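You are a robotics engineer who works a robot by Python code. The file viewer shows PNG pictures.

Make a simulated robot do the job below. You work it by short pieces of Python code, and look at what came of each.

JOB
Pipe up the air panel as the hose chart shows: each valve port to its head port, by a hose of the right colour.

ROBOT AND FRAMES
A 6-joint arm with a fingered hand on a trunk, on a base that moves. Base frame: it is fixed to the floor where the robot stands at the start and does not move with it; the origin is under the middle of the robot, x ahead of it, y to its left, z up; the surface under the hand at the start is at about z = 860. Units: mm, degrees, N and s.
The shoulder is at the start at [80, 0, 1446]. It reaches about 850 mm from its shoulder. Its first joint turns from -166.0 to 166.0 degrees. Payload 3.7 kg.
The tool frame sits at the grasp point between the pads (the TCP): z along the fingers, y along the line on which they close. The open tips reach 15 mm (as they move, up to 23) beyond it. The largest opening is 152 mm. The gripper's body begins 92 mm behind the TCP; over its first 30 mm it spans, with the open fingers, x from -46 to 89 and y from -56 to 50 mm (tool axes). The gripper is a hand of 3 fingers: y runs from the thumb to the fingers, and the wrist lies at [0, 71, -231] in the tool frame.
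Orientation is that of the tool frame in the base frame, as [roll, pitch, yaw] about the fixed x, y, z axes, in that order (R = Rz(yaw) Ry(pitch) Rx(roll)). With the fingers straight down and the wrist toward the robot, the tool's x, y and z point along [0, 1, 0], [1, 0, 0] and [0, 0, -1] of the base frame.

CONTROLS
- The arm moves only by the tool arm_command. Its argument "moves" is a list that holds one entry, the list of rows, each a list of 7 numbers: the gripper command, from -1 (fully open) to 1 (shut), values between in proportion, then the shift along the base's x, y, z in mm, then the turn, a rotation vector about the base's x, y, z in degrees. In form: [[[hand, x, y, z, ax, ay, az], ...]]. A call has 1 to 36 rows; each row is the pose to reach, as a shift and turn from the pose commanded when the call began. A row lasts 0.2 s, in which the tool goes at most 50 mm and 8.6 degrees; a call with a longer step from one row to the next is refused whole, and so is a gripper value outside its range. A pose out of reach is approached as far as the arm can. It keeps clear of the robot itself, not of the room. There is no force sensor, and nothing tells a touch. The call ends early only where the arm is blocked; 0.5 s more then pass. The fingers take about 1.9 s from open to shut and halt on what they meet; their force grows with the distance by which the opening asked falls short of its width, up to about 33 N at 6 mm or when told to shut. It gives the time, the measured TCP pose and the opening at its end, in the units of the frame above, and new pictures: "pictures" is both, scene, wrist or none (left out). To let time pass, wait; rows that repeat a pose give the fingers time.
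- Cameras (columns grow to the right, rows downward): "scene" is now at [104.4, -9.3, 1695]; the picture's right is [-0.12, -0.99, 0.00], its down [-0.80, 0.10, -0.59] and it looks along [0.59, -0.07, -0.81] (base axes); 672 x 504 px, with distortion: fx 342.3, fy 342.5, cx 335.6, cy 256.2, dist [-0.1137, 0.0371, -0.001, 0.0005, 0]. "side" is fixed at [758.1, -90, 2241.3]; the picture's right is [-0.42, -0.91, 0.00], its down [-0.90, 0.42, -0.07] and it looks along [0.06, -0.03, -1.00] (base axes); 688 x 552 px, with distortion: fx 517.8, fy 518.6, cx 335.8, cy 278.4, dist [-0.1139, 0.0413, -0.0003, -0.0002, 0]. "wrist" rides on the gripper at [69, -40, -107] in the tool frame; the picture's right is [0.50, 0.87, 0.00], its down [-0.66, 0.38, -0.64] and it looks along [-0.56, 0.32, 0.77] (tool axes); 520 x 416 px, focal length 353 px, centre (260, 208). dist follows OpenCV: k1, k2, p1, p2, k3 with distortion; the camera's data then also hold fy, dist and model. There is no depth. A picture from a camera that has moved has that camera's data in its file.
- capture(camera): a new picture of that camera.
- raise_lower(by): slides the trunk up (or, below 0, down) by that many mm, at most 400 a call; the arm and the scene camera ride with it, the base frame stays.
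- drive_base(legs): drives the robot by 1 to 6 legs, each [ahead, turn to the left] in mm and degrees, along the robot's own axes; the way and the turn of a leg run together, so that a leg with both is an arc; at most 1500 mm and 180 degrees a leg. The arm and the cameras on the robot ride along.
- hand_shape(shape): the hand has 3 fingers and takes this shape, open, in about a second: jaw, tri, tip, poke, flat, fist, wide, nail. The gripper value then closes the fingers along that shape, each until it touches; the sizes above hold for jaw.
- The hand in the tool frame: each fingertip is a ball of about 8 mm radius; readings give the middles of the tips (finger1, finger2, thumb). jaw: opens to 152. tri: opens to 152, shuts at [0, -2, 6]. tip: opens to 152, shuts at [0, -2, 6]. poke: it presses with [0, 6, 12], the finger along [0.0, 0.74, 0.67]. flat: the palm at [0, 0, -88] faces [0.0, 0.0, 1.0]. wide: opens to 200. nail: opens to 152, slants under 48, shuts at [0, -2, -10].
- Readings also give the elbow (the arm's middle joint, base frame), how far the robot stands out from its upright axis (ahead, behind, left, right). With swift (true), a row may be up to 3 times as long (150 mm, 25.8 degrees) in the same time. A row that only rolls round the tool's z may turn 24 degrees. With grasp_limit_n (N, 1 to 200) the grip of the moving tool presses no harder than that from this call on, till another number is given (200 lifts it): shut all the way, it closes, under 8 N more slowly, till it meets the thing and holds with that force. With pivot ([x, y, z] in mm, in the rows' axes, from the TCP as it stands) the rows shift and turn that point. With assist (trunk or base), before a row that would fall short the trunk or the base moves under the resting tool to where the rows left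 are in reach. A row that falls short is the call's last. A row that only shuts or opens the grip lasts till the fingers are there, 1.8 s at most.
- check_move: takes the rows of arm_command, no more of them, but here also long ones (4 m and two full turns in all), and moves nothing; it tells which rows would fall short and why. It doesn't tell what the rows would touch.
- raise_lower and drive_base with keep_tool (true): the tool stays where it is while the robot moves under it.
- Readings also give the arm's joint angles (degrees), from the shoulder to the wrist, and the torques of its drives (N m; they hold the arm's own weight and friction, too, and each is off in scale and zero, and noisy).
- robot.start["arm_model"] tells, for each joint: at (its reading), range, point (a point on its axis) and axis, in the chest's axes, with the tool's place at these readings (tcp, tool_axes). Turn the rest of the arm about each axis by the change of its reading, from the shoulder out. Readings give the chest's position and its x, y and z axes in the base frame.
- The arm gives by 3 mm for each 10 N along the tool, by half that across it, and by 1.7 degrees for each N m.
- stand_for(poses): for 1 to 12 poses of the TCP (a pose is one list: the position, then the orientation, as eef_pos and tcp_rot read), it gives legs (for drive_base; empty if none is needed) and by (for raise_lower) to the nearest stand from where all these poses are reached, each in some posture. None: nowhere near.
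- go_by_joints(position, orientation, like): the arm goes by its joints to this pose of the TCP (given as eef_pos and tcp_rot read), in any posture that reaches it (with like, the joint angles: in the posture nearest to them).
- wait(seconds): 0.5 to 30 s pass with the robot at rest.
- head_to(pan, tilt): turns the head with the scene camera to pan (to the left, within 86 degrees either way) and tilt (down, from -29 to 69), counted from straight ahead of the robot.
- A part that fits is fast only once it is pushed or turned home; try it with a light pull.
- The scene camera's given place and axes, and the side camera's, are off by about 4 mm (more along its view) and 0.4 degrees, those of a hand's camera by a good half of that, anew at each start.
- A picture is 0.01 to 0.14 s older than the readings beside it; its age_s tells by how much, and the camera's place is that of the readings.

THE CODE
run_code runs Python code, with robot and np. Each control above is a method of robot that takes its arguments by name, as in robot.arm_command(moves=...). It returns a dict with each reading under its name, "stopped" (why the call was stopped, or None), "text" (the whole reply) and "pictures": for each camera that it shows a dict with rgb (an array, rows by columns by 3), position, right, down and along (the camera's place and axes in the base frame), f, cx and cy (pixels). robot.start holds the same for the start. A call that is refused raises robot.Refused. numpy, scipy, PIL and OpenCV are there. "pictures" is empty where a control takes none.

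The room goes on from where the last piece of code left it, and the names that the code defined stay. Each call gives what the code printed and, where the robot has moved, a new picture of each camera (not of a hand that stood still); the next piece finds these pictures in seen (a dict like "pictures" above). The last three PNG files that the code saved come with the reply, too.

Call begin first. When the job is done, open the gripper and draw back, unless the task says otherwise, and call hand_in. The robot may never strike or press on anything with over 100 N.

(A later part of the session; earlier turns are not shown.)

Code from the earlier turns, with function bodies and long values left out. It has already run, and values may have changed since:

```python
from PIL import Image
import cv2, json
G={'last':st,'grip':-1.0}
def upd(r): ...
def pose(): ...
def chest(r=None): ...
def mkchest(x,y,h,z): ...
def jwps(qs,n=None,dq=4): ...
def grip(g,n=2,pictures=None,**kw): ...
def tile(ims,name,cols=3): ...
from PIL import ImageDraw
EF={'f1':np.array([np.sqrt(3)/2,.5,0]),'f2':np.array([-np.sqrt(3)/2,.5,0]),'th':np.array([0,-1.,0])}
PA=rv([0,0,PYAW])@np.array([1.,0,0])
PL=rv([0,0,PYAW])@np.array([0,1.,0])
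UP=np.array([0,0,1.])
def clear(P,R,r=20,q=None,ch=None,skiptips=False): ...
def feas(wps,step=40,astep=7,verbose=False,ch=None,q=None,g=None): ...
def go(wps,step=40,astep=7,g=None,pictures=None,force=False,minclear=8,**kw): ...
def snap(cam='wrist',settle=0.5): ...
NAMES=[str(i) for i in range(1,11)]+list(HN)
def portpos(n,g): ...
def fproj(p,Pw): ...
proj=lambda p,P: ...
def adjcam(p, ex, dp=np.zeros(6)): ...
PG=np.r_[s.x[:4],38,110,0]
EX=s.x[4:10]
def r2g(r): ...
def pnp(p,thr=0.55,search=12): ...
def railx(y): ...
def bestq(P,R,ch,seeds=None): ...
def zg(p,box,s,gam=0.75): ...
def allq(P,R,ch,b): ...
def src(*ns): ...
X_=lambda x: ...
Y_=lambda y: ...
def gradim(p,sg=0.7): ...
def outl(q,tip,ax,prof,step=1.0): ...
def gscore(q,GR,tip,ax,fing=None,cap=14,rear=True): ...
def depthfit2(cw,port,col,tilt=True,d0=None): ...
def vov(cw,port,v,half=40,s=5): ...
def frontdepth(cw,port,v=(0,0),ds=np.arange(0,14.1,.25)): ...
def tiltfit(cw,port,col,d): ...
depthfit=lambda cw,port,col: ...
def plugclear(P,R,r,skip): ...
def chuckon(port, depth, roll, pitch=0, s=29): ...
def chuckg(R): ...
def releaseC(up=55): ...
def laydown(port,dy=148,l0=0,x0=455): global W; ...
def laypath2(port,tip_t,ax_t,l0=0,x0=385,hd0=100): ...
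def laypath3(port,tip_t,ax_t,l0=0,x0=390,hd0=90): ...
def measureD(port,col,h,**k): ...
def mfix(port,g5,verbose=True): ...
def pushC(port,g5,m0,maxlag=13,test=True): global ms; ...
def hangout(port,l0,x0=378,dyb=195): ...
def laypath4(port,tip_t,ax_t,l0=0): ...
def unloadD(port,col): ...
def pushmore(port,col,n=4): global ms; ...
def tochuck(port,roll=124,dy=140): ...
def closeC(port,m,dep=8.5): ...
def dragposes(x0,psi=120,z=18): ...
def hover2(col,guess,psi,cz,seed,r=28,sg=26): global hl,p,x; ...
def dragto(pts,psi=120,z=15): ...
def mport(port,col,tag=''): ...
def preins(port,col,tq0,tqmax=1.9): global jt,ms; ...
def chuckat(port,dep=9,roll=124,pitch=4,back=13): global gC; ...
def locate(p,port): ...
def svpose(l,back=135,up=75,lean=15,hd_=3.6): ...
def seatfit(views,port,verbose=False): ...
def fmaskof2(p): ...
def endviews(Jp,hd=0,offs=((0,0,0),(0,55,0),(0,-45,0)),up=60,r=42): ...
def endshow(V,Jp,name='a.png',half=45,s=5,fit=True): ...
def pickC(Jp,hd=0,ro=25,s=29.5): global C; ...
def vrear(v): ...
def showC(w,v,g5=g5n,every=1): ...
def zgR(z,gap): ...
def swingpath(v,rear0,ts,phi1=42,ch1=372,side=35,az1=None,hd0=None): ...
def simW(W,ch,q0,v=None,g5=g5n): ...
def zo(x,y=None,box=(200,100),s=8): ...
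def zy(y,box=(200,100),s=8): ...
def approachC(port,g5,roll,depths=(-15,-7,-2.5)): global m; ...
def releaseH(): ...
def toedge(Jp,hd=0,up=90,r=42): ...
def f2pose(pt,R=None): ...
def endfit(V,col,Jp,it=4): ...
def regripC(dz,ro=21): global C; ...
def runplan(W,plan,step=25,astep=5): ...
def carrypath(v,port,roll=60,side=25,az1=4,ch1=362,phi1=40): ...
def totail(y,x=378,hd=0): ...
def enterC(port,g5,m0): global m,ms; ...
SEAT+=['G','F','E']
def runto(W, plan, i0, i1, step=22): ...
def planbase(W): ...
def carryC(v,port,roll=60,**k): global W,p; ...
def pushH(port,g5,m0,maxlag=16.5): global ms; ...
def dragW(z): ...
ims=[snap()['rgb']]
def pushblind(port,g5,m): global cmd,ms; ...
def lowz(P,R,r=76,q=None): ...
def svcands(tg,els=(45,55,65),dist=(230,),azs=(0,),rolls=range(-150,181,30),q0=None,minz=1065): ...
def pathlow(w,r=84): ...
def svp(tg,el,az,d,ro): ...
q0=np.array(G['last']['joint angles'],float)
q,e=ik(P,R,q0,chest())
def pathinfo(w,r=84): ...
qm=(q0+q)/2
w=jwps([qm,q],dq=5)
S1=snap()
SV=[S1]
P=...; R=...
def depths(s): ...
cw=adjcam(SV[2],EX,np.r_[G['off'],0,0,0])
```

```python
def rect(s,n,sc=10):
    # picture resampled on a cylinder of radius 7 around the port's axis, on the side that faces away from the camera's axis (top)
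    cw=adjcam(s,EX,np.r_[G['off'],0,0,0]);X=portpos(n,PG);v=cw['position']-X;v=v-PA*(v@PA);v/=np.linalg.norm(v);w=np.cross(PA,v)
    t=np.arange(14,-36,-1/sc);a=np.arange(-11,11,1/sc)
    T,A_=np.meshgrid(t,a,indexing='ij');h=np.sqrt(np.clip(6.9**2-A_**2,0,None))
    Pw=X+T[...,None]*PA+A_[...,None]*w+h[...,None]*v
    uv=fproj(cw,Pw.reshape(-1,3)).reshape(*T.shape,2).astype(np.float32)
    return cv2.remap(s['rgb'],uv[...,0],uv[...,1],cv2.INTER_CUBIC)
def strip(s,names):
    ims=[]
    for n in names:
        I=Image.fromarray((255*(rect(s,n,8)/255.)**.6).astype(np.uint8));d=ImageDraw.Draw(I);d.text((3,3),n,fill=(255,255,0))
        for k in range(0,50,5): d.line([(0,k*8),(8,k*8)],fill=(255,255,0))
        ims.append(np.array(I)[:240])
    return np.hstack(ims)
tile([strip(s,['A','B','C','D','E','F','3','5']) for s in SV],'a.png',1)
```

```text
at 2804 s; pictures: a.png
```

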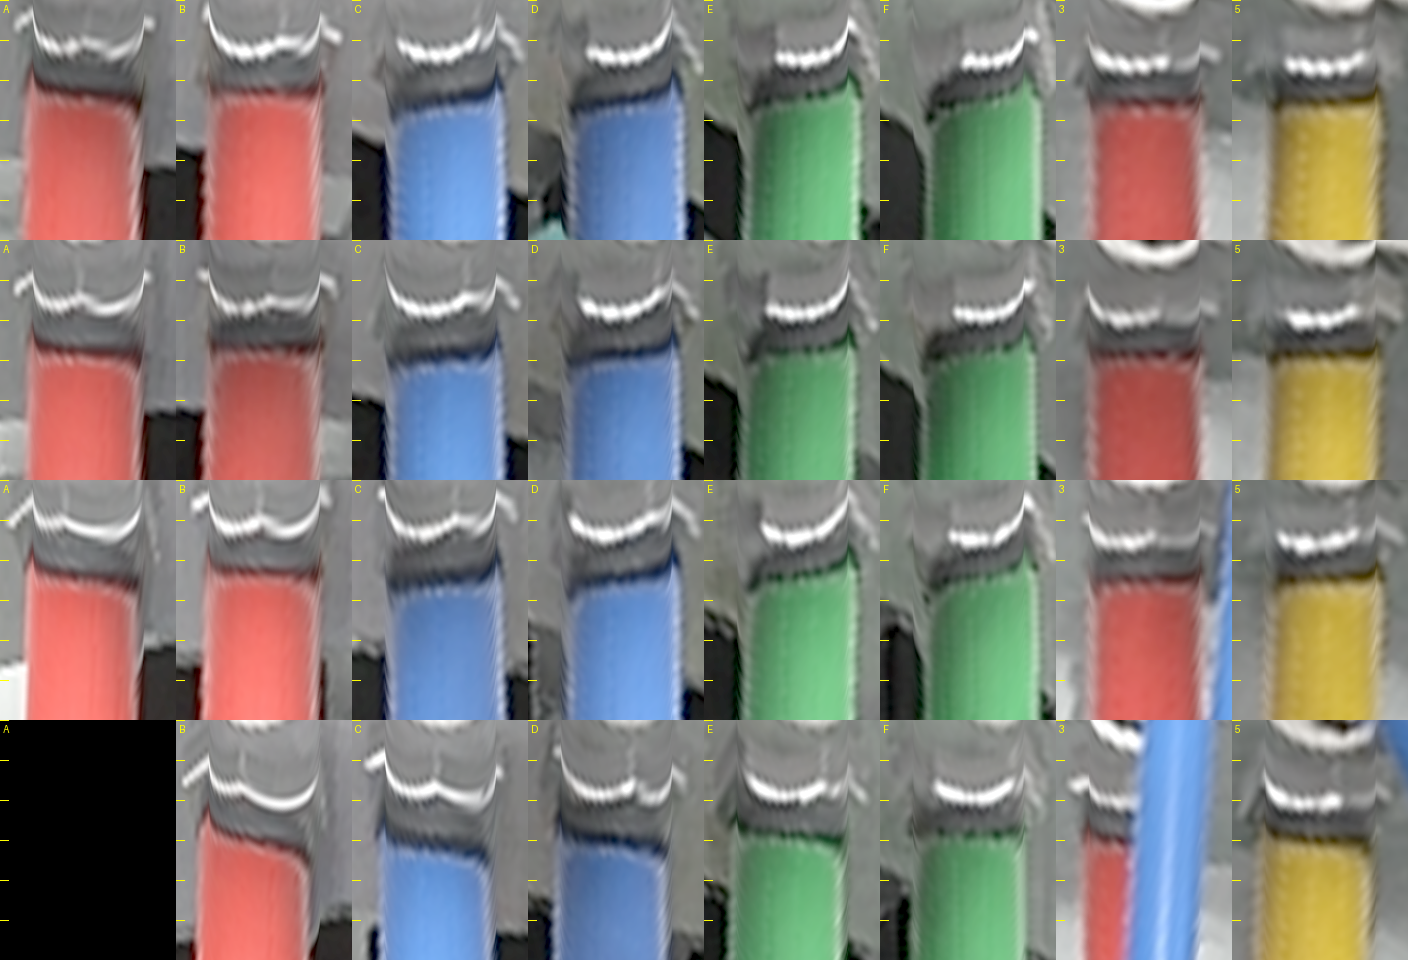

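```python
def gapm(s,n):
    I=rect(s,n,10).astype(float);t=np.arange(14,-36,-.1);k=slice(110-25,110+25);pr=I[:,k].mean(1)
    lum=pr.mean(1);ch=pr.max(1)-pr.min(1);sat=ch/(pr.max(1)+12)
    i0=20+int(lum[20:100].argmax())
    body=np.median(sat[190:240]);j=i0+int(np.argmax(sat[i0:]>body*.5))
    cb=np.median(ch[170:200]);j2=i0+int(np.argmax(ch[i0:]>cb*.5))
    return round((j-i0)/10,1),round((j2-i0)/10,1)
for s in SV: print({n:gapm(s,n) for n in ('A','B','C','D','E','F','1','2','3','4','5')})
```

```text
{'A': (5.9, 7.4), 'B': (5.1, 6.3), 'C': (5.7, 7.2), 'D': (5.3, 6.8), 'E': (5.2, 6.0), 'F': (5.0, 5.7), '1': (4.3, 5.3), '2': (0.0, 0.0), '3': (4.5, 5.7), '4': (1.1, 0.5), '5': (4.0, 5.3)}
{'A': (6.0, 7.3), 'B': (5.5, 6.6), 'C': (5.7, 7.2), 'D': (5.0, 6.6), 'E': (4.7, 5.7), 'F': (5.2, 5.6), '1': (11.8, 12.7), '2': (12.0, 13.2), '3': (12.1, 13.2), '4': (5.2, 5.7), '5': (3.9, 5.2)}
{'A': (5.7, 7.0), 'B': (5.7, 6.9), 'C': (6.2, 7.8), 'D': (5.3, 6.9), 'E': (4.7, 5.8), 'F': (5.0, 5.8), '1': (0.8, 2.2), '2': (4.6, 5.9), '3': (4.7, 6.0), '4': (4.6, 5.7), '5': (4.1, 5.4)}
{'A': (0.0, 0.0), 'B': (5.1, 6.1), 'C': (6.4, 7.8), 'D': (5.7, 7.1), 'E': (4.8, 5.8), 'F': (4.6, 5.3), '1': (0.0, 0.0), '2': (12.6, 13.7), '3': (0.0, 0.0), '4': (12.5, 13.6), '5': (12.2, 13.5)}
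at 2804 s; pictures: none, as the robot has not moved
```

```python
tg=portpos('C',PG)-PA*15
cs=svcands(tg,els=(66,74,82),dist=(230,250,270),azs=(-60,-30,0),rolls=(0,20,40,60,80),minz=1058)
for c in [c for c in cs if c[8][0]>35][:25]: print(c[:5],c[5].round(),c[7].round(),c[8],c[9])
```

```text
(25.502281901150972, 66, 0, 250, 40) [ 738. -271. 1141.] [-66.  39.   0.  62.  76. -96.  38.] (72.6, 'headfit', 'f2tip') 1060.1
(27.95660601289228, 74, -30, 250, 80) [ 756. -253. 1144.] [ -71.   52.    0.   47.   62. -102.   41.] (68.8, 'headfit', 'f2tip') 1076.9
(28.067768669994656, 66, -30, 250, 80) [ 742. -246. 1139.] [ -72.   43.    0.   64.   61. -102.   41.] (71.8, 'headfit', 'f2tip') 1072.9
(28.205403072667252, 66, 0, 270, 60) [ 728. -270. 1158.] [ -66.   52.    0.   45.   68. -112.   25.] (79.7, 'headblk', 'f2tip') 1084.1
(30.34726619759843, 66, 0, 270, 40) [ 730. -271. 1159.] [-65.  38.   0.  68.  76. -97.  43.] (87.6, 'headfit', 'f2tip') 1078.4
(31.35409329639797, 74, 0, 250, 40) [ 753. -270. 1145.] [-67.  46.   0.  54.  73. -97.  44.] (70.7, 'headfit', 'f2tip') 1068.2
(32.543487000674645, 66, -30, 270, 80) [ 735. -242. 1157.] [ -72.   42.    0.   70.   62. -104.   45.] (86.8, 'headblk', 'f2tip') 1091.2
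(32.93193414067556, 74, -30, 270, 80) [ 751. -250. 1163.] [ -71.   51.    0.   54.   64. -105.   46.] (81.1, 'headblk', 'f2tip') 1096.1
(35.659103079803316, 82, 0, 250, 40) [ 769. -269. 1148.] [-68.  56.   0.  37.  70. -96.  46.] (65.7, 'plate', 'f1tip') 1075.4
(36.20308625258707, 74, 0, 270, 40) [ 748. -270. 1165.] [-67.  45.   0.  59.  74. -98.  49.] (85.1, 'headblk', 'f2tip') 1087.4
(37.98262337643758, 82, 0, 270, 40) [ 767. -269. 1168.] [-68.  54.   0.  44.  71. -98.  51.] (79.5, 'headblk', 'f2tip') 1095.3
(39.58532523549064, 66, 0, 250, 60) [ 736. -269. 1140.] [ -66.   55.    0.   33.   65. -108.   17.] (63.1, 'headfit', 'f2tip') 1065.9
(40.91163665507752, 66, -30, 250, 60) [ 744. -248. 1140.] [-73.  32.   0.  81.  62. -85.  54.] (78.2, 'headfit', 'f2tip') 1065.9
(43.067119903086486, 66, 0, 270, 20) [ 731. -273. 1159.] [-68.  27.   0.  84.  76. -78.  56.] (93.5, 'headfit', 'f2tip') 1074.7
(44.98131231019381, 66, -30, 270, 60) [ 736. -244. 1158.] [-73.  31.   0.  86.  62. -87.  58.] (92.7, 'headfit', 'f2tip') 1084.1
(45.86706223478565, 74, -30, 250, 60) [ 758. -254. 1145.] [-72.  38.   0.  72.  64. -87.  59.] (75.9, 'headfit', 'f2tip') 1072.1
(48.23494701745229, 74, 0, 250, 20) [ 755. -272. 1146.] [-69.  33.   0.  75.  72. -79.  61.] (77.7, 'headfit', 'f2tip') 1065.7
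(48.27476829688973, 82, -30, 250, 60) [ 772. -262. 1148.] [-71.  46.   0.  59.  66. -89.  61.] (66.7, 'plate', 'f1tip') 1077.4
(49.85537096372441, 74, -30, 270, 60) [ 753. -252. 1164.] [-72.  38.   0.  76.  64. -89.  63.] (89.4, 'headblk', 'f2tip') 1091.3
(52.14701380057645, 82, -30, 270, 60) [ 769. -260. 1167.] [-71.  46.   0.  63.  66. -91.  65.] (84.0, 'headblk', 'f2tip') 1097.2
(52.41547473092843, 74, 0, 270, 20) [ 749. -272. 1165.] [-69.  33.   0.  79.  71. -80.  65.] (91.4, 'headfit', 'f2tip') 1084.9
(52.42228301240022, 66, -30, 250, 40) [ 745. -250. 1141.] [-77.  23.   0.  91.  58. -63.  65.] (81.1, 'headfit', 'f2tip') 1060.1
(55.20872563764372, 82, 0, 250, 20) [ 771. -271. 1148.] [-71.  40.   0.  68.  68. -81.  68.] (66.3, 'plate', 'f1tip') 1074.2
(56.164151532303755, 66, 0, 270, 0) [ 732. -276. 1159.] [-73.  19.   0.  94.  69. -55.  69.] (95.7, 'headfit', 'f2tip') 1073.4
(56.64190081960239, 66, -30, 270, 40) [ 737. -246. 1159.] [-78.  22.   0.  95.  56. -66.  70.] (94.6, 'headfit', 'f2tip') 1078.4
at 2804 s; pictures: none, as the robot has not moved
```

```python
ST=[]
for nm in ('D','B'):
    P,R=svp(portpos(nm,PG)-PA*15,82,0,236,38);P=P+UP*0
    w=[(P+UP*25,R),(P,R)];f=feas(w,30,6);lz=lowz(P,R,84,f['q']);print(nm,f,lz)
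    if f['err']<1 and f['clear'][0]>35 and lz>1055:
        go(w,step=30,astep=6,minclear=30);ST.append(snap())
tile([strip(s,['A','B','C','D','E','F','G','H']) for s in ST],'a.png',1)
for s in ST: print({n:gapm(s,n) for n in ('A','B','C','D','E','F')})
tile([zg(s,(110,50,410,330),3) for s in ST],'b.png',2)
```

```text
D {'margin': 8.1, 'err': 1.6, 'maxjump': 19.4, 'q': array([-65.13,  66.43,   0.  ,  10.13,  68.87, -91.43,  29.82]), 'clear': (51.7, 'plate', 'f1tip')} 1061.4
B {'margin': 9.1, 'err': 0.0, 'maxjump': 6.4, 'q': array([-72.34,  49.98,   0.  ,  46.08,  69.98, -91.65,  50.64]), 'clear': (51.7, 'plate', 'f1tip')} 1061.4
{'A': (10.0, 10.9), 'B': (9.5, 10.2), 'C': (11.4, 11.8), 'D': (5.0, 5.3), 'E': (3.6, 4.2), 'F': (3.6, 4.1)}
at 2807 s; pictures: scene, wrist, side, a.png, b.png
```

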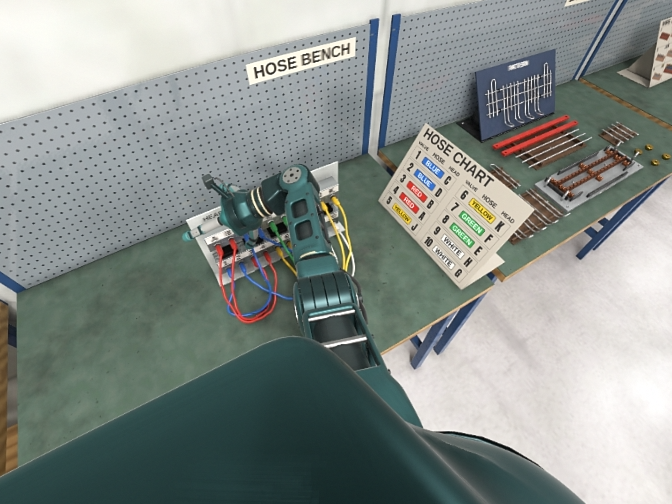

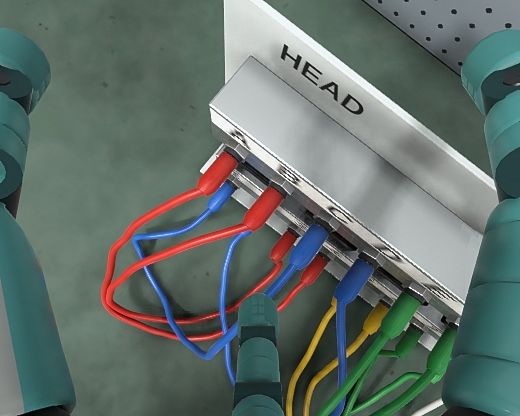

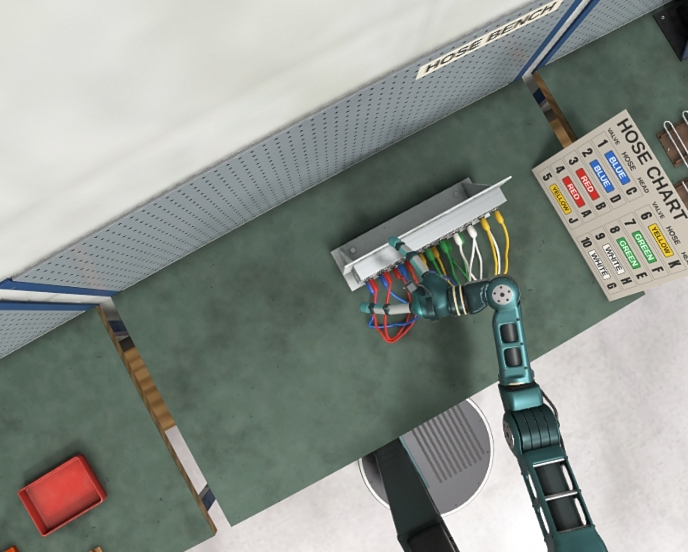

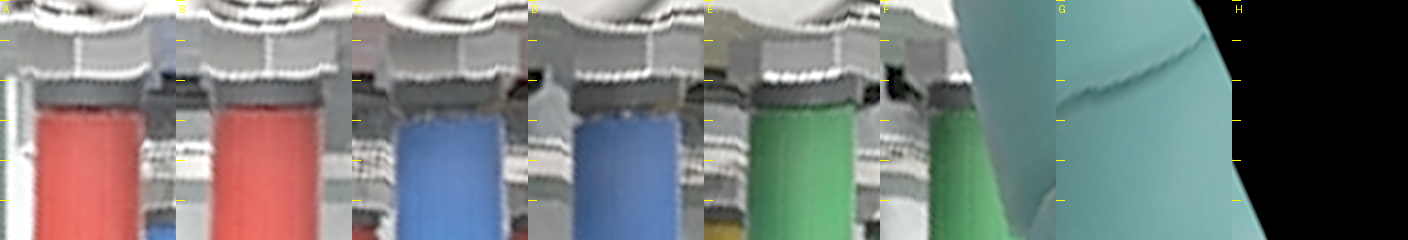

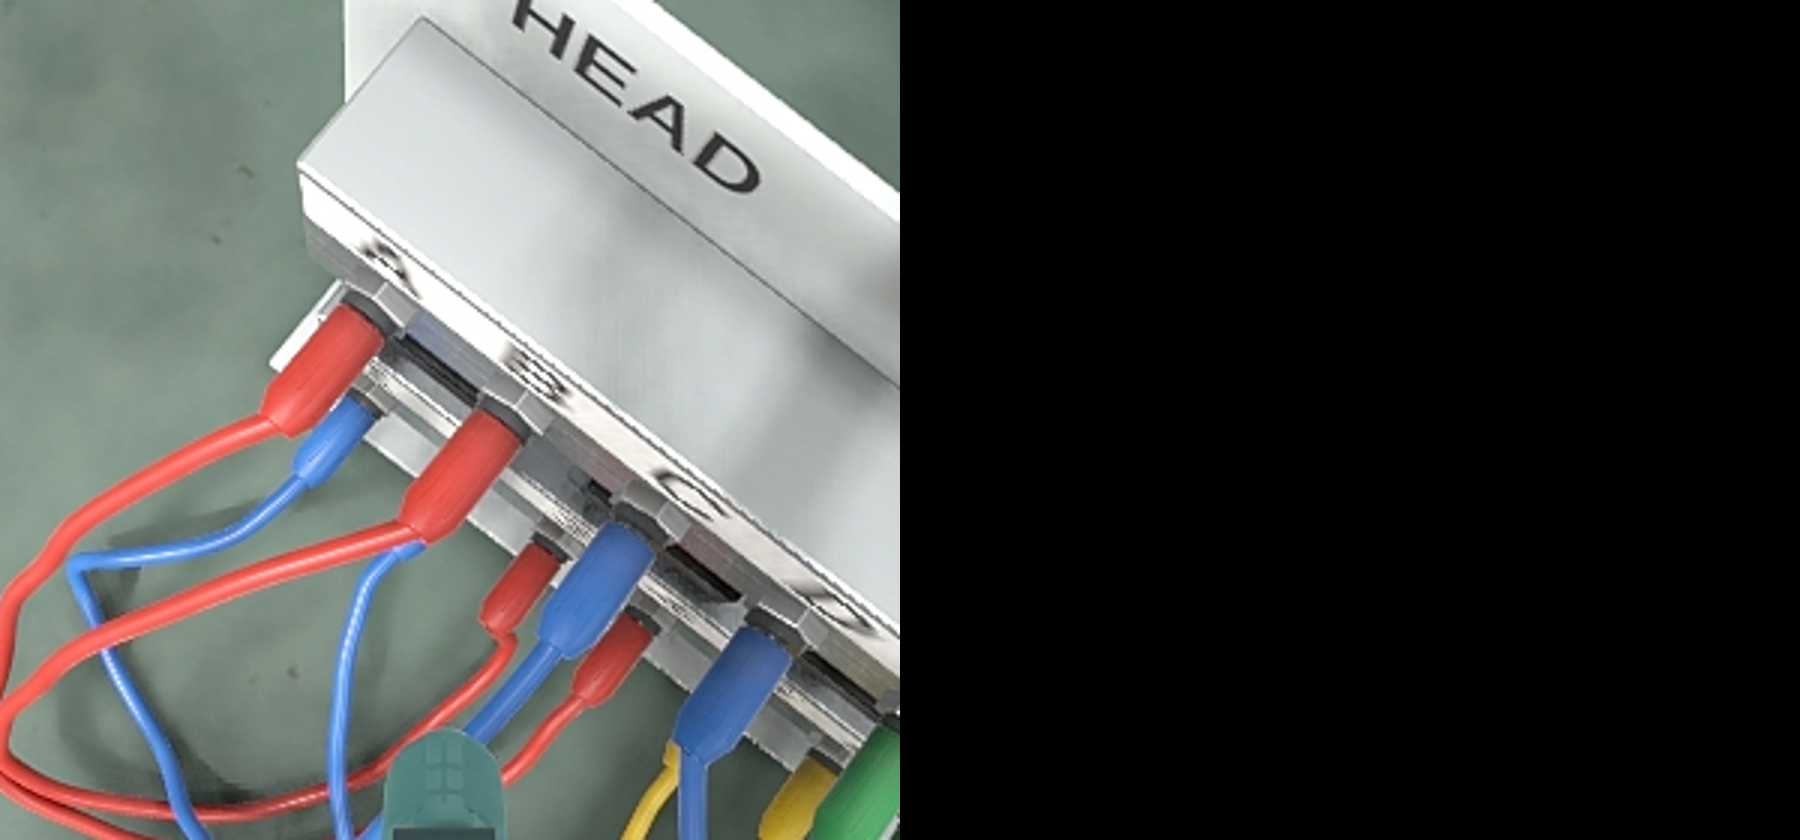

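```python
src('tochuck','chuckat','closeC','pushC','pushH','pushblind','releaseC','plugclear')
print({k:(np.round(v,1) if not isinstance(v,(dict,tuple,list)) else str(v)[:150]) for k,v in SEAT.items()})
s=ST[0];cw=adjcam(s,EX,np.r_[G['off'],0,0,0]);ims=[]
for n in 'ABCDE':
    u,v=proj(cw,portpos(n,PG))[0].round().astype(int);ims.append(zg(s,(u-18,v-18,u+18,v+18),10))
tile(ims,'a.png',5)
```

```text
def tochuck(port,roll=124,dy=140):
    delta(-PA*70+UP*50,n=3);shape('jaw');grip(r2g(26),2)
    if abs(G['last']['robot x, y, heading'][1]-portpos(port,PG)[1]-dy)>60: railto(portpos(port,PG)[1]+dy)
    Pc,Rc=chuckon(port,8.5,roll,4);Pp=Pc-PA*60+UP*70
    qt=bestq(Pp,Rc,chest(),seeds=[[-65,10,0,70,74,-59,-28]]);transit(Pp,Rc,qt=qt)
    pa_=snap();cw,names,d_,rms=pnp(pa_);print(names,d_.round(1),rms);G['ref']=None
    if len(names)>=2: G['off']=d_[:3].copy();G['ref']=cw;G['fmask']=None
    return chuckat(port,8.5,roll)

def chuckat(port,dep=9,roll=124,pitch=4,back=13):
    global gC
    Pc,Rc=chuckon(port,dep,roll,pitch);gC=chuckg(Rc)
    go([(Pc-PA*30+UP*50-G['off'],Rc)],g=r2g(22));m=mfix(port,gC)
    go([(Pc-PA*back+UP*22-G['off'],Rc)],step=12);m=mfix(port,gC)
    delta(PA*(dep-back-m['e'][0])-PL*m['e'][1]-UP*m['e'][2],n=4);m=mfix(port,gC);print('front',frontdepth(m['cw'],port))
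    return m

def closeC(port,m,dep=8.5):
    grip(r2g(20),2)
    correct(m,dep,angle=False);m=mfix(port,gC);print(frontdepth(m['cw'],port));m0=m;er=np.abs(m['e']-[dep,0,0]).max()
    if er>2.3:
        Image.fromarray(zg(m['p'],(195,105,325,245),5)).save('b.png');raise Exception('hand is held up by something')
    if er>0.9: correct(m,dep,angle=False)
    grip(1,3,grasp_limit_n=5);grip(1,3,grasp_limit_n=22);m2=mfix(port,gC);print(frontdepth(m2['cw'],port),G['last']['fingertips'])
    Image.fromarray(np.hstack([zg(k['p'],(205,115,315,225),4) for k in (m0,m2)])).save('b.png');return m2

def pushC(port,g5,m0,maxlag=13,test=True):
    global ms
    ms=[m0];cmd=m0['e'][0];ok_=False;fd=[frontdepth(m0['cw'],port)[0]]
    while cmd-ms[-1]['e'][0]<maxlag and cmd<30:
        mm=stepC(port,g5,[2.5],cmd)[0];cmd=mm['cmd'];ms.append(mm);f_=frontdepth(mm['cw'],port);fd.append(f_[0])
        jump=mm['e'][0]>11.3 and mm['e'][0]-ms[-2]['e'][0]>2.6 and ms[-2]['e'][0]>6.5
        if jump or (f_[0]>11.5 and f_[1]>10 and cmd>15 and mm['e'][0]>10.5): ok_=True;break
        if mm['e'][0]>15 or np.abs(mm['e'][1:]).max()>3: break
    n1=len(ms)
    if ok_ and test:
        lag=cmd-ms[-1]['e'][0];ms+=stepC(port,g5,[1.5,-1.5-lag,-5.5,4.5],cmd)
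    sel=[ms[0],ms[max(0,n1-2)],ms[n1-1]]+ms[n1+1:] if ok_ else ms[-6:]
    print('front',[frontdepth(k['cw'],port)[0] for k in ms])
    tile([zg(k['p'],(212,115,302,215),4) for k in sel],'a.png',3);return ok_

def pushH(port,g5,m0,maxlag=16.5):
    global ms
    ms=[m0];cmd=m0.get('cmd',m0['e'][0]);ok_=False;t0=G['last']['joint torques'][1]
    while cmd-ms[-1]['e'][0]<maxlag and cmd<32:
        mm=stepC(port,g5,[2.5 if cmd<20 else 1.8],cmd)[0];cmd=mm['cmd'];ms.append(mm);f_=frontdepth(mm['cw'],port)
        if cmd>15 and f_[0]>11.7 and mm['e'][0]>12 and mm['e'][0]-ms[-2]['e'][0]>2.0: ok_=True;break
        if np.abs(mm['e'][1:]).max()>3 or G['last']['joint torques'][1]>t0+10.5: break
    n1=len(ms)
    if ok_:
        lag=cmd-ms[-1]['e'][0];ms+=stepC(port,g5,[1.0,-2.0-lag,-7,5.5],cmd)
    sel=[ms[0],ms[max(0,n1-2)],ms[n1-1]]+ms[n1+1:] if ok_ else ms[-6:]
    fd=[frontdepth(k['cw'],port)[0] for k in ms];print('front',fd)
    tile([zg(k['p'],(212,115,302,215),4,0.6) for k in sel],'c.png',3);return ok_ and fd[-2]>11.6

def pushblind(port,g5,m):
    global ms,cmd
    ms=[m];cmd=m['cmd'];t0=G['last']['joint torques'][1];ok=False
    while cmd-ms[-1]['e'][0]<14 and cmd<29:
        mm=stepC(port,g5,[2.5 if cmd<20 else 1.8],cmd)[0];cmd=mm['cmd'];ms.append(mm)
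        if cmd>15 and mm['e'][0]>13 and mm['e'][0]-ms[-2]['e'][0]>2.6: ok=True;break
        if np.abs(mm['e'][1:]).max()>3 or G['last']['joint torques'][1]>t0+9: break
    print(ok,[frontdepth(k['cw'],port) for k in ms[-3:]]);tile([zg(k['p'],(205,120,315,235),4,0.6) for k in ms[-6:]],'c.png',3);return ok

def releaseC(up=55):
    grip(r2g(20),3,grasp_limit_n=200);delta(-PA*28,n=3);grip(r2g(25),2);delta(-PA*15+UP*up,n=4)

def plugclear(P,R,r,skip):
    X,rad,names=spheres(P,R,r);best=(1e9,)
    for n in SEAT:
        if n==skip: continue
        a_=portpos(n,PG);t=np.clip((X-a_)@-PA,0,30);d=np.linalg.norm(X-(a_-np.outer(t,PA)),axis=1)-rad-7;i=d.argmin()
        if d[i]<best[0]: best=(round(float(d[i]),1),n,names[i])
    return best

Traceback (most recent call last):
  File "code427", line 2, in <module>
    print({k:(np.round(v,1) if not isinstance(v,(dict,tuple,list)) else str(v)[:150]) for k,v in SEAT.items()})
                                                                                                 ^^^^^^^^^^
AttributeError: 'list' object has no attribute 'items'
at 2807 s; pictures: none, as the robot has not moved
```

```python
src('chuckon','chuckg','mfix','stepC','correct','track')
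print(SEAT)
s=ST[0];cw=adjcam(s,EX,np.r_[G['off'],0,0,0]);ims=[]
for n in ['A','B','C','D','E','1','3','4','6']:
    u,v=proj(cw,portpos(n,PG))[0].round().astype(int);ims.append(zg(s,(u-18,v-18,u+18,v+18),9))
tile(ims,'a.png',5)
```

```text
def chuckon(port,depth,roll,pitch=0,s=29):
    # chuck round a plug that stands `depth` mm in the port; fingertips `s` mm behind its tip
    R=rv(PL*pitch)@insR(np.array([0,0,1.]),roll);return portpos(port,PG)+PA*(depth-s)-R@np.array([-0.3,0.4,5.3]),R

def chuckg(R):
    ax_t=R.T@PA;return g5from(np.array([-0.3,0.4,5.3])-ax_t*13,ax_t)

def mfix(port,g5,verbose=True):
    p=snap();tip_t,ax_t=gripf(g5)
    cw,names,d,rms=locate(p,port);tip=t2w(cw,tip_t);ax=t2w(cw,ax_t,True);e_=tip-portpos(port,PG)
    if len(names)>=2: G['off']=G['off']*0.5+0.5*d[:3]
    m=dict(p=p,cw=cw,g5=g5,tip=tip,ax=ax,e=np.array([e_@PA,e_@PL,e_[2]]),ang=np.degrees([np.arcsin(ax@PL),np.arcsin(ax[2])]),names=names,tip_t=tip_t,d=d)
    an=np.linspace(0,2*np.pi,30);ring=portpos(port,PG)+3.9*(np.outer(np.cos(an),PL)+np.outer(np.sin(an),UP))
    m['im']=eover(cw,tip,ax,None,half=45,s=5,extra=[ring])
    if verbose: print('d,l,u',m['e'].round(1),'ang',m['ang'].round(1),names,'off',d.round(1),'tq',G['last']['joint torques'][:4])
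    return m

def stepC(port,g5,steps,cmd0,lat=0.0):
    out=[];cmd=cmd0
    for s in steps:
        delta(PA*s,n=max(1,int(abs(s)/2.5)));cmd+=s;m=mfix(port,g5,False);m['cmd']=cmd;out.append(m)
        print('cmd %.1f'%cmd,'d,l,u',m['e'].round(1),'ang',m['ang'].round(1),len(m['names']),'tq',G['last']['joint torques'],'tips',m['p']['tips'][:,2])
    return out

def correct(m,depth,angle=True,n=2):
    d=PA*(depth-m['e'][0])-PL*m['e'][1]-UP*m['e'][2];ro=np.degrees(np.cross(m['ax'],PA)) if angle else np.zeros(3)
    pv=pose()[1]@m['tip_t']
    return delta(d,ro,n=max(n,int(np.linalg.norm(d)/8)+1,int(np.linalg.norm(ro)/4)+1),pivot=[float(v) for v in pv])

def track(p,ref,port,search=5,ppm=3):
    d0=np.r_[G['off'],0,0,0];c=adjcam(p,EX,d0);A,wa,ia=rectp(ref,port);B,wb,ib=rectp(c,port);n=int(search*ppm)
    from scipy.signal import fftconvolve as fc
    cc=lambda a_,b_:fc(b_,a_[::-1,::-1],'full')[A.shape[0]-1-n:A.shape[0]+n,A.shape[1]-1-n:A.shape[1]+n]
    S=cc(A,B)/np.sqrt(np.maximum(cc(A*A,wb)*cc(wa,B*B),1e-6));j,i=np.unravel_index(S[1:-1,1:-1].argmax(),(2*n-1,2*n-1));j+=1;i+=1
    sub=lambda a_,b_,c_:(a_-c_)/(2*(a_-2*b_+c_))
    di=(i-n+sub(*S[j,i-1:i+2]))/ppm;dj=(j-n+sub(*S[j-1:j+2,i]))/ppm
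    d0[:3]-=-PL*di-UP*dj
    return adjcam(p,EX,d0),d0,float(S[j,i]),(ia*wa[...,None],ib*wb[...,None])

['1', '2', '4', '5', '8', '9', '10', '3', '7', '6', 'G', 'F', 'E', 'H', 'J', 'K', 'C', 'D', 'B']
at 2807 s; pictures: a.png
```

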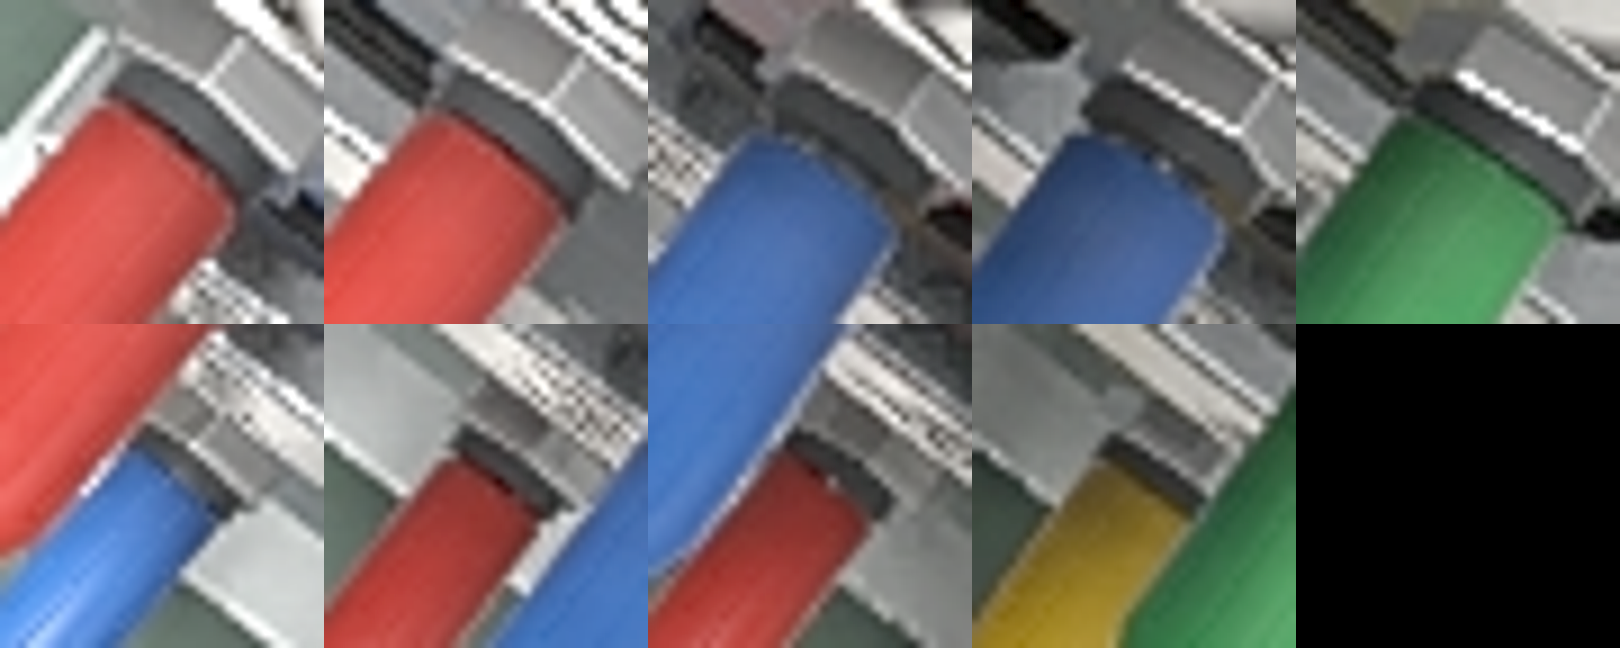

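```python
for k in range(4):
    r=upd(robot.drive_base(legs=[[76,0]]))
    if r['stopped']: print(r['stopped']);break
    ST.append(snap());print(G['last']['robot x, y, heading'],pose()[0],clear(*pose(),84,np.array(G['last']['joint angles'])))
def near(s,row,k=5):
    c_=s['position'];return [n for n in NAMES[row*10:row*10+10] if abs((portpos(n,PG)-c_)@PL)<k*19]
def collars(s,names,half=18,sc=8):
    cw=adjcam(s,EX,np.r_[G['off'],0,0,0]);ims=[]
    for n in names:
        u,v=proj(cw,portpos(n,PG))[0].round().astype(int);I=Image.fromarray(zg(s,(u-half,v-half,u+half,v+half),sc));ImageDraw.Draw(I).text((4,4),n,fill=(255,255,0));ims.append(np.array(I))
    return ims
tile(sum([collars(s,(near(s,1)+['A']*5)[:5]) for s in ST[1:]],[]),'a.png',5)
tile(sum([collars(s,(near(s,0)+['1']*5)[:5],half=14,sc=10) for s in ST[1:]],[]),'b.png',5)
```

```text
[126.4, -258.1, -86.2] [ 773.6 -307.7 1132.4] (50.1, 'plate', 'f1tip')
[131.8, -334.6, -86.3] [ 777.9 -385.2 1132. ] (49.6, 'plate', 'f1tip')
[137.9, -408.3, -86.3] [ 783.1 -458.2 1130.8] (48.4, 'plate', 'f1tip')
[142.3, -486.4, -86.2] [ 788.3 -537.  1131.7] (49.2, 'plate', 'f1tip')
at 2815 s; pictures: scene, wrist, side, a.png, b.png
```

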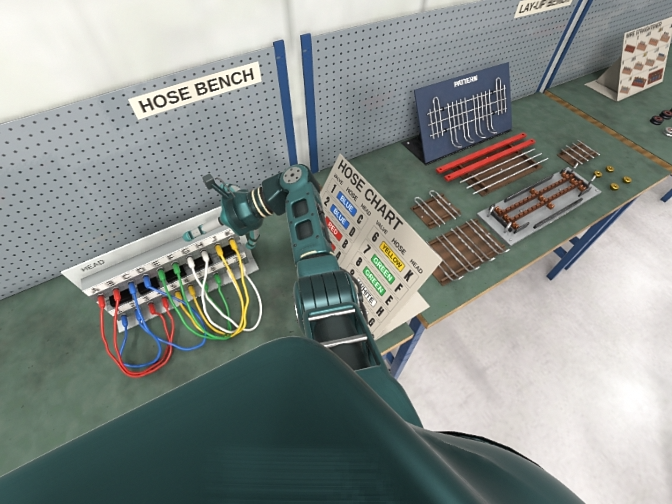

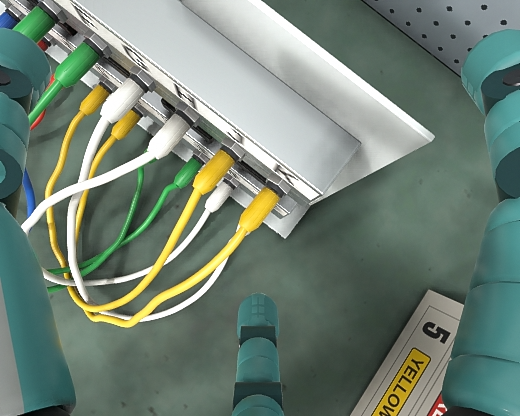

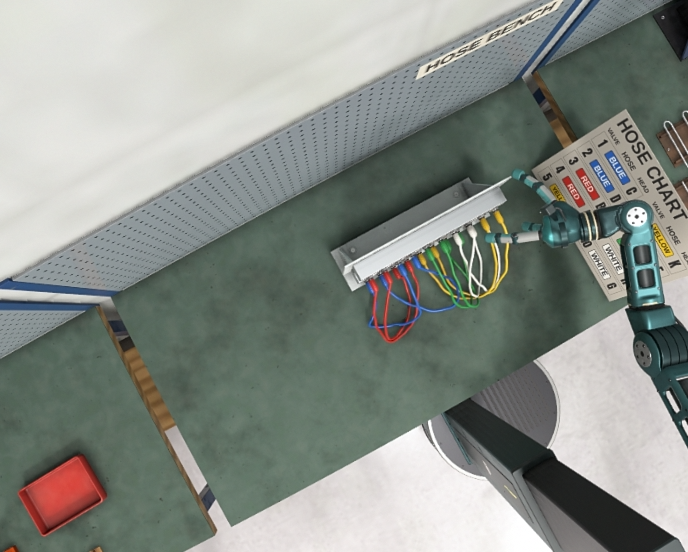

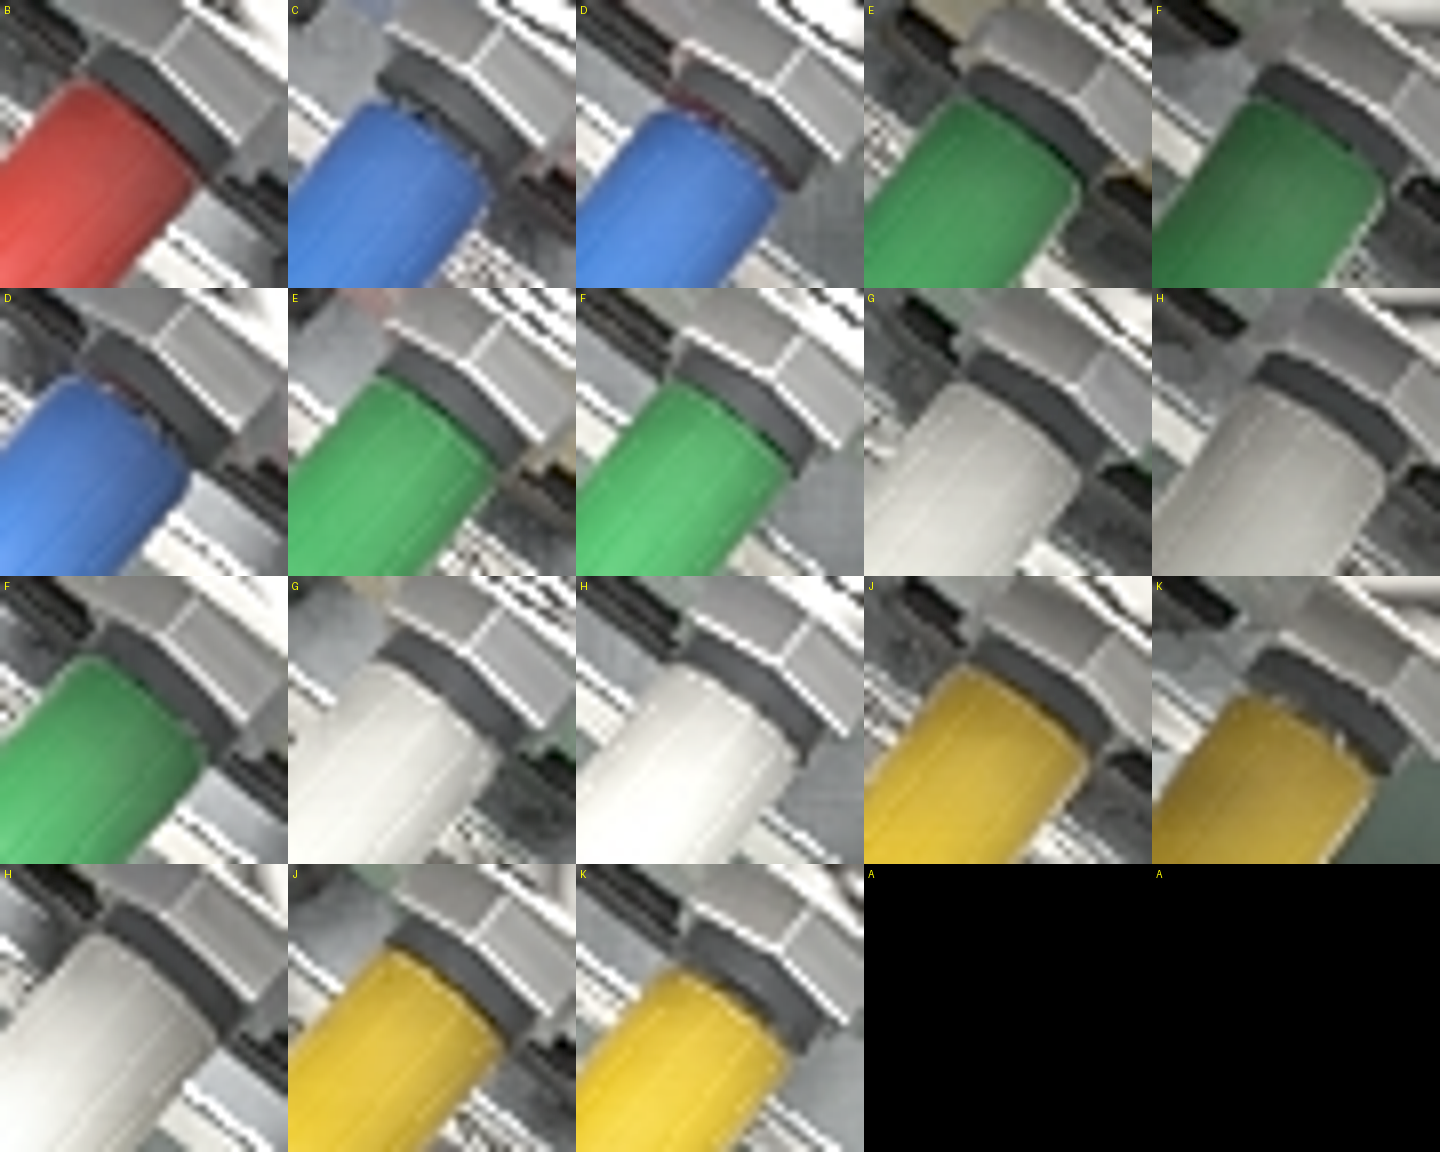

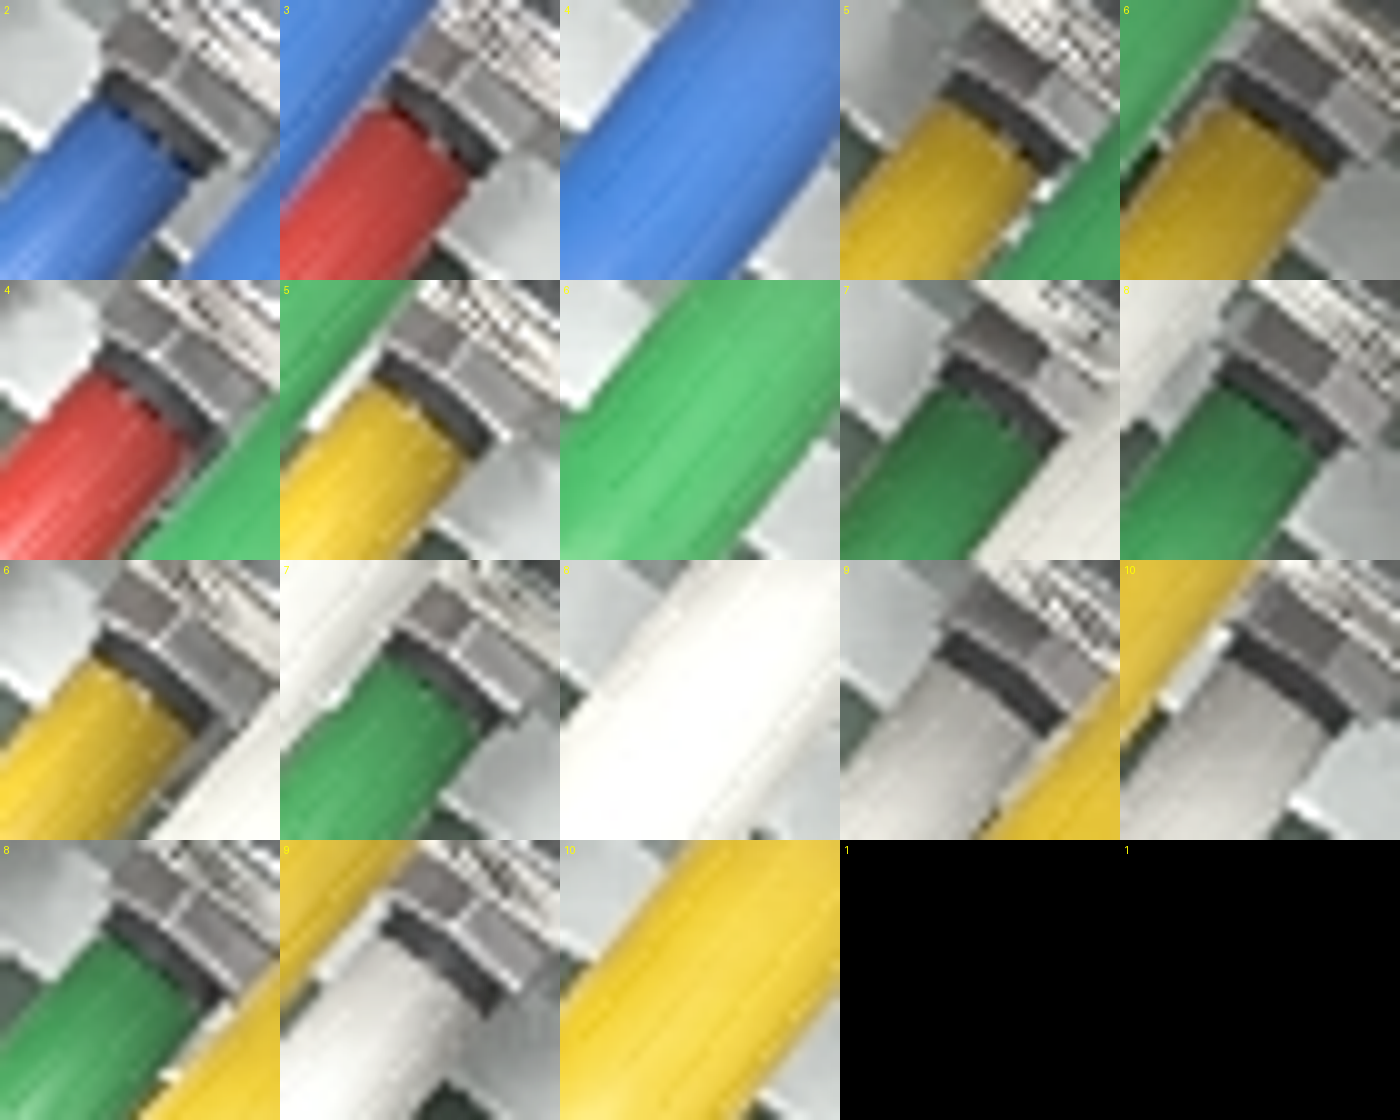

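```python
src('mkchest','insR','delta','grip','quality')
for port in ('K','C','D'):
  for roll in (124,110,90,70,55,4):
    Pc,Rc=chuckon(port,10.6,roll,4);by=portpos(port,PG)[1]+140;b=(railx(by),by,-86.3)
    dirs={k:np.round([(Rc@e)@PL,(Rc@e)[2]],1).tolist() for k,e in EF.items()};cam=Rc@np.array([69,-40,0])
    try: ch=mkchest(b[0],b[1],b[2],1470)
    except Exception as e: ch=mkchest(b,1470)
    qs=allq(Pc,Rc,ch,b)
    print(port,roll,dirs,'cam',np.round([cam@PL,cam[2]]),plugclear(Pc,Rc,20,port),[(q.round().tolist(),clear(Pc,Rc,20,q,ch)) for q in qs[:1]])
```

```text
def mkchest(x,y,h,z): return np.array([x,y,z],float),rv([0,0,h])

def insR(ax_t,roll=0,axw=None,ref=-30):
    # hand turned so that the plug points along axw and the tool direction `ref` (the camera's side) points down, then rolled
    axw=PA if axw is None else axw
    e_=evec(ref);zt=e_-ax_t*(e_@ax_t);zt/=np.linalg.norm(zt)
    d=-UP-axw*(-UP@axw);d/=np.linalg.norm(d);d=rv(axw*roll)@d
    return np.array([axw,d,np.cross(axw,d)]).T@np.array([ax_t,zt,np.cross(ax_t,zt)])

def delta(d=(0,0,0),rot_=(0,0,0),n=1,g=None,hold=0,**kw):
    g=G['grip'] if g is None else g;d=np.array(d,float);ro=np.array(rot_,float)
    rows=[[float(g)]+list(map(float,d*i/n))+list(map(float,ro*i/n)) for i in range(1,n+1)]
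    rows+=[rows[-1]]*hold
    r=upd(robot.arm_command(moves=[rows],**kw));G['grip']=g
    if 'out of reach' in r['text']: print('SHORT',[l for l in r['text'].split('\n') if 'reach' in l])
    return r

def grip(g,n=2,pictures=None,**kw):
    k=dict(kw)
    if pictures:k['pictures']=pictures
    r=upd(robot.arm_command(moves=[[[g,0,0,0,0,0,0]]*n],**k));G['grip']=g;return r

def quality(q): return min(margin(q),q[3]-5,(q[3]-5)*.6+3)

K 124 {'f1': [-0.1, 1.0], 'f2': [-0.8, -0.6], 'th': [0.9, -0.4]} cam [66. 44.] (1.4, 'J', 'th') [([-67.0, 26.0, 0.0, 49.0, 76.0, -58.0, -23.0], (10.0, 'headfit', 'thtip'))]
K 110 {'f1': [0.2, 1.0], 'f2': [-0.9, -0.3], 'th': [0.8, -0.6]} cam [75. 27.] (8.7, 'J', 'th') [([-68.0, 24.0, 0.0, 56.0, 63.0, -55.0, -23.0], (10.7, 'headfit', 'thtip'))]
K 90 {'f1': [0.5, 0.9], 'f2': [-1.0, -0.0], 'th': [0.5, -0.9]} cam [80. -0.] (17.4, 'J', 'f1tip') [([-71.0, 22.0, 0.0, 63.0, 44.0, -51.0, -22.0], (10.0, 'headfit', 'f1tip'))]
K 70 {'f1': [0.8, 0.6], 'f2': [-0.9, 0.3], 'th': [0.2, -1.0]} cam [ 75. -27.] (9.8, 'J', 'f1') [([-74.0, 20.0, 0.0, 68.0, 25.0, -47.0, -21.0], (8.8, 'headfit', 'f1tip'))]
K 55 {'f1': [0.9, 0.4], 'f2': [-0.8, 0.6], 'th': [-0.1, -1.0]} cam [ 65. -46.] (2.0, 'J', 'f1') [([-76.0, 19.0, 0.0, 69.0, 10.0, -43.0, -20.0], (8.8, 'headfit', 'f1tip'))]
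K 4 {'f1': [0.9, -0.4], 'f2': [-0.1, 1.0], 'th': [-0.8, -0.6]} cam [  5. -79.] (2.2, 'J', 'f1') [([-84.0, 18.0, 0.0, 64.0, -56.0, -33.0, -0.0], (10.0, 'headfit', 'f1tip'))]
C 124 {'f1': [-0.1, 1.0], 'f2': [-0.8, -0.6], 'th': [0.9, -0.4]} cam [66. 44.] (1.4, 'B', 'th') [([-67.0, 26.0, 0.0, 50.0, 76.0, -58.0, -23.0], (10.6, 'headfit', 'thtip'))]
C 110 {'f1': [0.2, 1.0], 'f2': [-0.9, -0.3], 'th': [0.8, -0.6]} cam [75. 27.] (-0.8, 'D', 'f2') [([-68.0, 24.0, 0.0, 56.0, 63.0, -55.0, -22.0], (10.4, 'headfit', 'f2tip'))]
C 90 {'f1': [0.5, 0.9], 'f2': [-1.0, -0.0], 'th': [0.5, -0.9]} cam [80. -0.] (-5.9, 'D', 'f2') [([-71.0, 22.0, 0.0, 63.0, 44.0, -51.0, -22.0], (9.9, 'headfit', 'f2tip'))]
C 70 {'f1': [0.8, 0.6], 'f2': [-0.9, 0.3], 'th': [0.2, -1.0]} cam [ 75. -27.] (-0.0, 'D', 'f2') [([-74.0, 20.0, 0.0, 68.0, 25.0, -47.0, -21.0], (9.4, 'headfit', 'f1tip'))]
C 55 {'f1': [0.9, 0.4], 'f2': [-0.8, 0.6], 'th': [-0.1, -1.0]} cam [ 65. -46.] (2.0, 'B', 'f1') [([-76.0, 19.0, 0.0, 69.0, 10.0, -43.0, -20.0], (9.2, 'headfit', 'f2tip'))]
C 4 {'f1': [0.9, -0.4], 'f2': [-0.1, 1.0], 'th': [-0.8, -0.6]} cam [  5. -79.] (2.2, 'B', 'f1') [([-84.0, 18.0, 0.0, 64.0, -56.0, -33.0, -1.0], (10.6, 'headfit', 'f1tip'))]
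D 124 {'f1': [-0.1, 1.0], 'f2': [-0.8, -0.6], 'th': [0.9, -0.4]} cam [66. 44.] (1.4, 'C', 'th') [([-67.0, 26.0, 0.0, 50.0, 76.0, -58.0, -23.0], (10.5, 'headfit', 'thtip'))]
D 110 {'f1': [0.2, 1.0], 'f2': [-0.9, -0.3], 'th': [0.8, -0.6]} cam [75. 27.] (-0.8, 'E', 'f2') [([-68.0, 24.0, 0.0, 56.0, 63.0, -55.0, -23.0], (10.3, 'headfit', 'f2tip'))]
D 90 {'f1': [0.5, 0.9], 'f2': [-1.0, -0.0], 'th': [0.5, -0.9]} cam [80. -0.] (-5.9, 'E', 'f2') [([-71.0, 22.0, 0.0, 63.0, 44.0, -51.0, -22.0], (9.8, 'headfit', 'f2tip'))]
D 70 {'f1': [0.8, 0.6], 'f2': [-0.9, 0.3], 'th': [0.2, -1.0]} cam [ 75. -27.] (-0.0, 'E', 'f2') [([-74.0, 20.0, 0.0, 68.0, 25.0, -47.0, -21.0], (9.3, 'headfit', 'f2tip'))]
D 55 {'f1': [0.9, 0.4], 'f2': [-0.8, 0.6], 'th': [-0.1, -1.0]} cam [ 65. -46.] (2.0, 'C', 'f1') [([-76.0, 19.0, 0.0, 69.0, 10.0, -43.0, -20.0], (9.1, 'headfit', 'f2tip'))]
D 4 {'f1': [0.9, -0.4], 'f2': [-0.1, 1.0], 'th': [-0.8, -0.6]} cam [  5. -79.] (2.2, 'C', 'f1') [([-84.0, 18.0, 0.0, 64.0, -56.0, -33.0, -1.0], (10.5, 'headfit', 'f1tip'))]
at 2815 s; pictures: none, as the robot has not moved
```

```python
SEAT.append('A')
r=upd(robot.drive_base(legs=[[-85,0]]));print(G['last']['robot x, y, heading'],G['last']['chest position'])
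grip(r2g(23),3)
Pc,Rc=chuckon('K',10.7,112,12);Pp=Pc-PA*60+UP*95
q0=np.array(G['last']['joint angles'],float);qt=bestq(Pp,Rc,chest(),seeds=[[-65,10,0,70,74,-59,-28]]);qc=bestq(Pc,Rc,chest(),seeds=[[-65,10,0,70,74,-59,-28]]);print(q0,qt,qc,clear(Pc,Rc,22,qc),plugclear(Pc,Rc,22,'K'))
for d1,d3 in ((0,0),(3,8),(5,15)):
    qm=(q0+qt)/2;qm[1]+=d1;qm[3]+=d3
    w2=jwps([qm,qt],dq=5);w2[-1]=(Pp,Rc);print(d1,d3,feas(w2,45,8),pathlow(w2,23))
```

```text
[134.1, -402.4, -86.2] [135.9, -396.6, 1470.6]
[-72.1  49.8   0.   46.3  70.  -91.9  50.5] [-67.15  18.01   0.    92.62  47.71 -78.43  11.24] [-70.09  29.19   0.    53.4   55.48 -58.45 -10.31] (9.6, 'headfit', 'f1tip') (6.6, 'J', 'th')
0 0 {'margin': 24.4, 'err': 0.0, 'maxjump': 4.6, 'q': array([-67.15,  18.01,   0.  ,  92.62,  47.71, -78.43,  11.24]), 'clear': (42.6, 'headblk', 'f2tip')} 1084.0
3 8 {'margin': 24.1, 'err': 0.0, 'maxjump': 4.9, 'q': array([-67.15,  18.01,   0.  ,  92.62,  47.71, -78.43,  11.24]), 'clear': (54.1, 'plate', 'f1tip')} 1095.9
5 15 {'margin': 23.9, 'err': 0.0, 'maxjump': 4.8, 'q': array([-67.15,  18.01,   0.  ,  92.62,  47.71, -78.43,  11.24]), 'clear': (57.4, 'plate', 'f1tip')} 1095.9
at 2820 s; pictures: scene, wrist, side
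```

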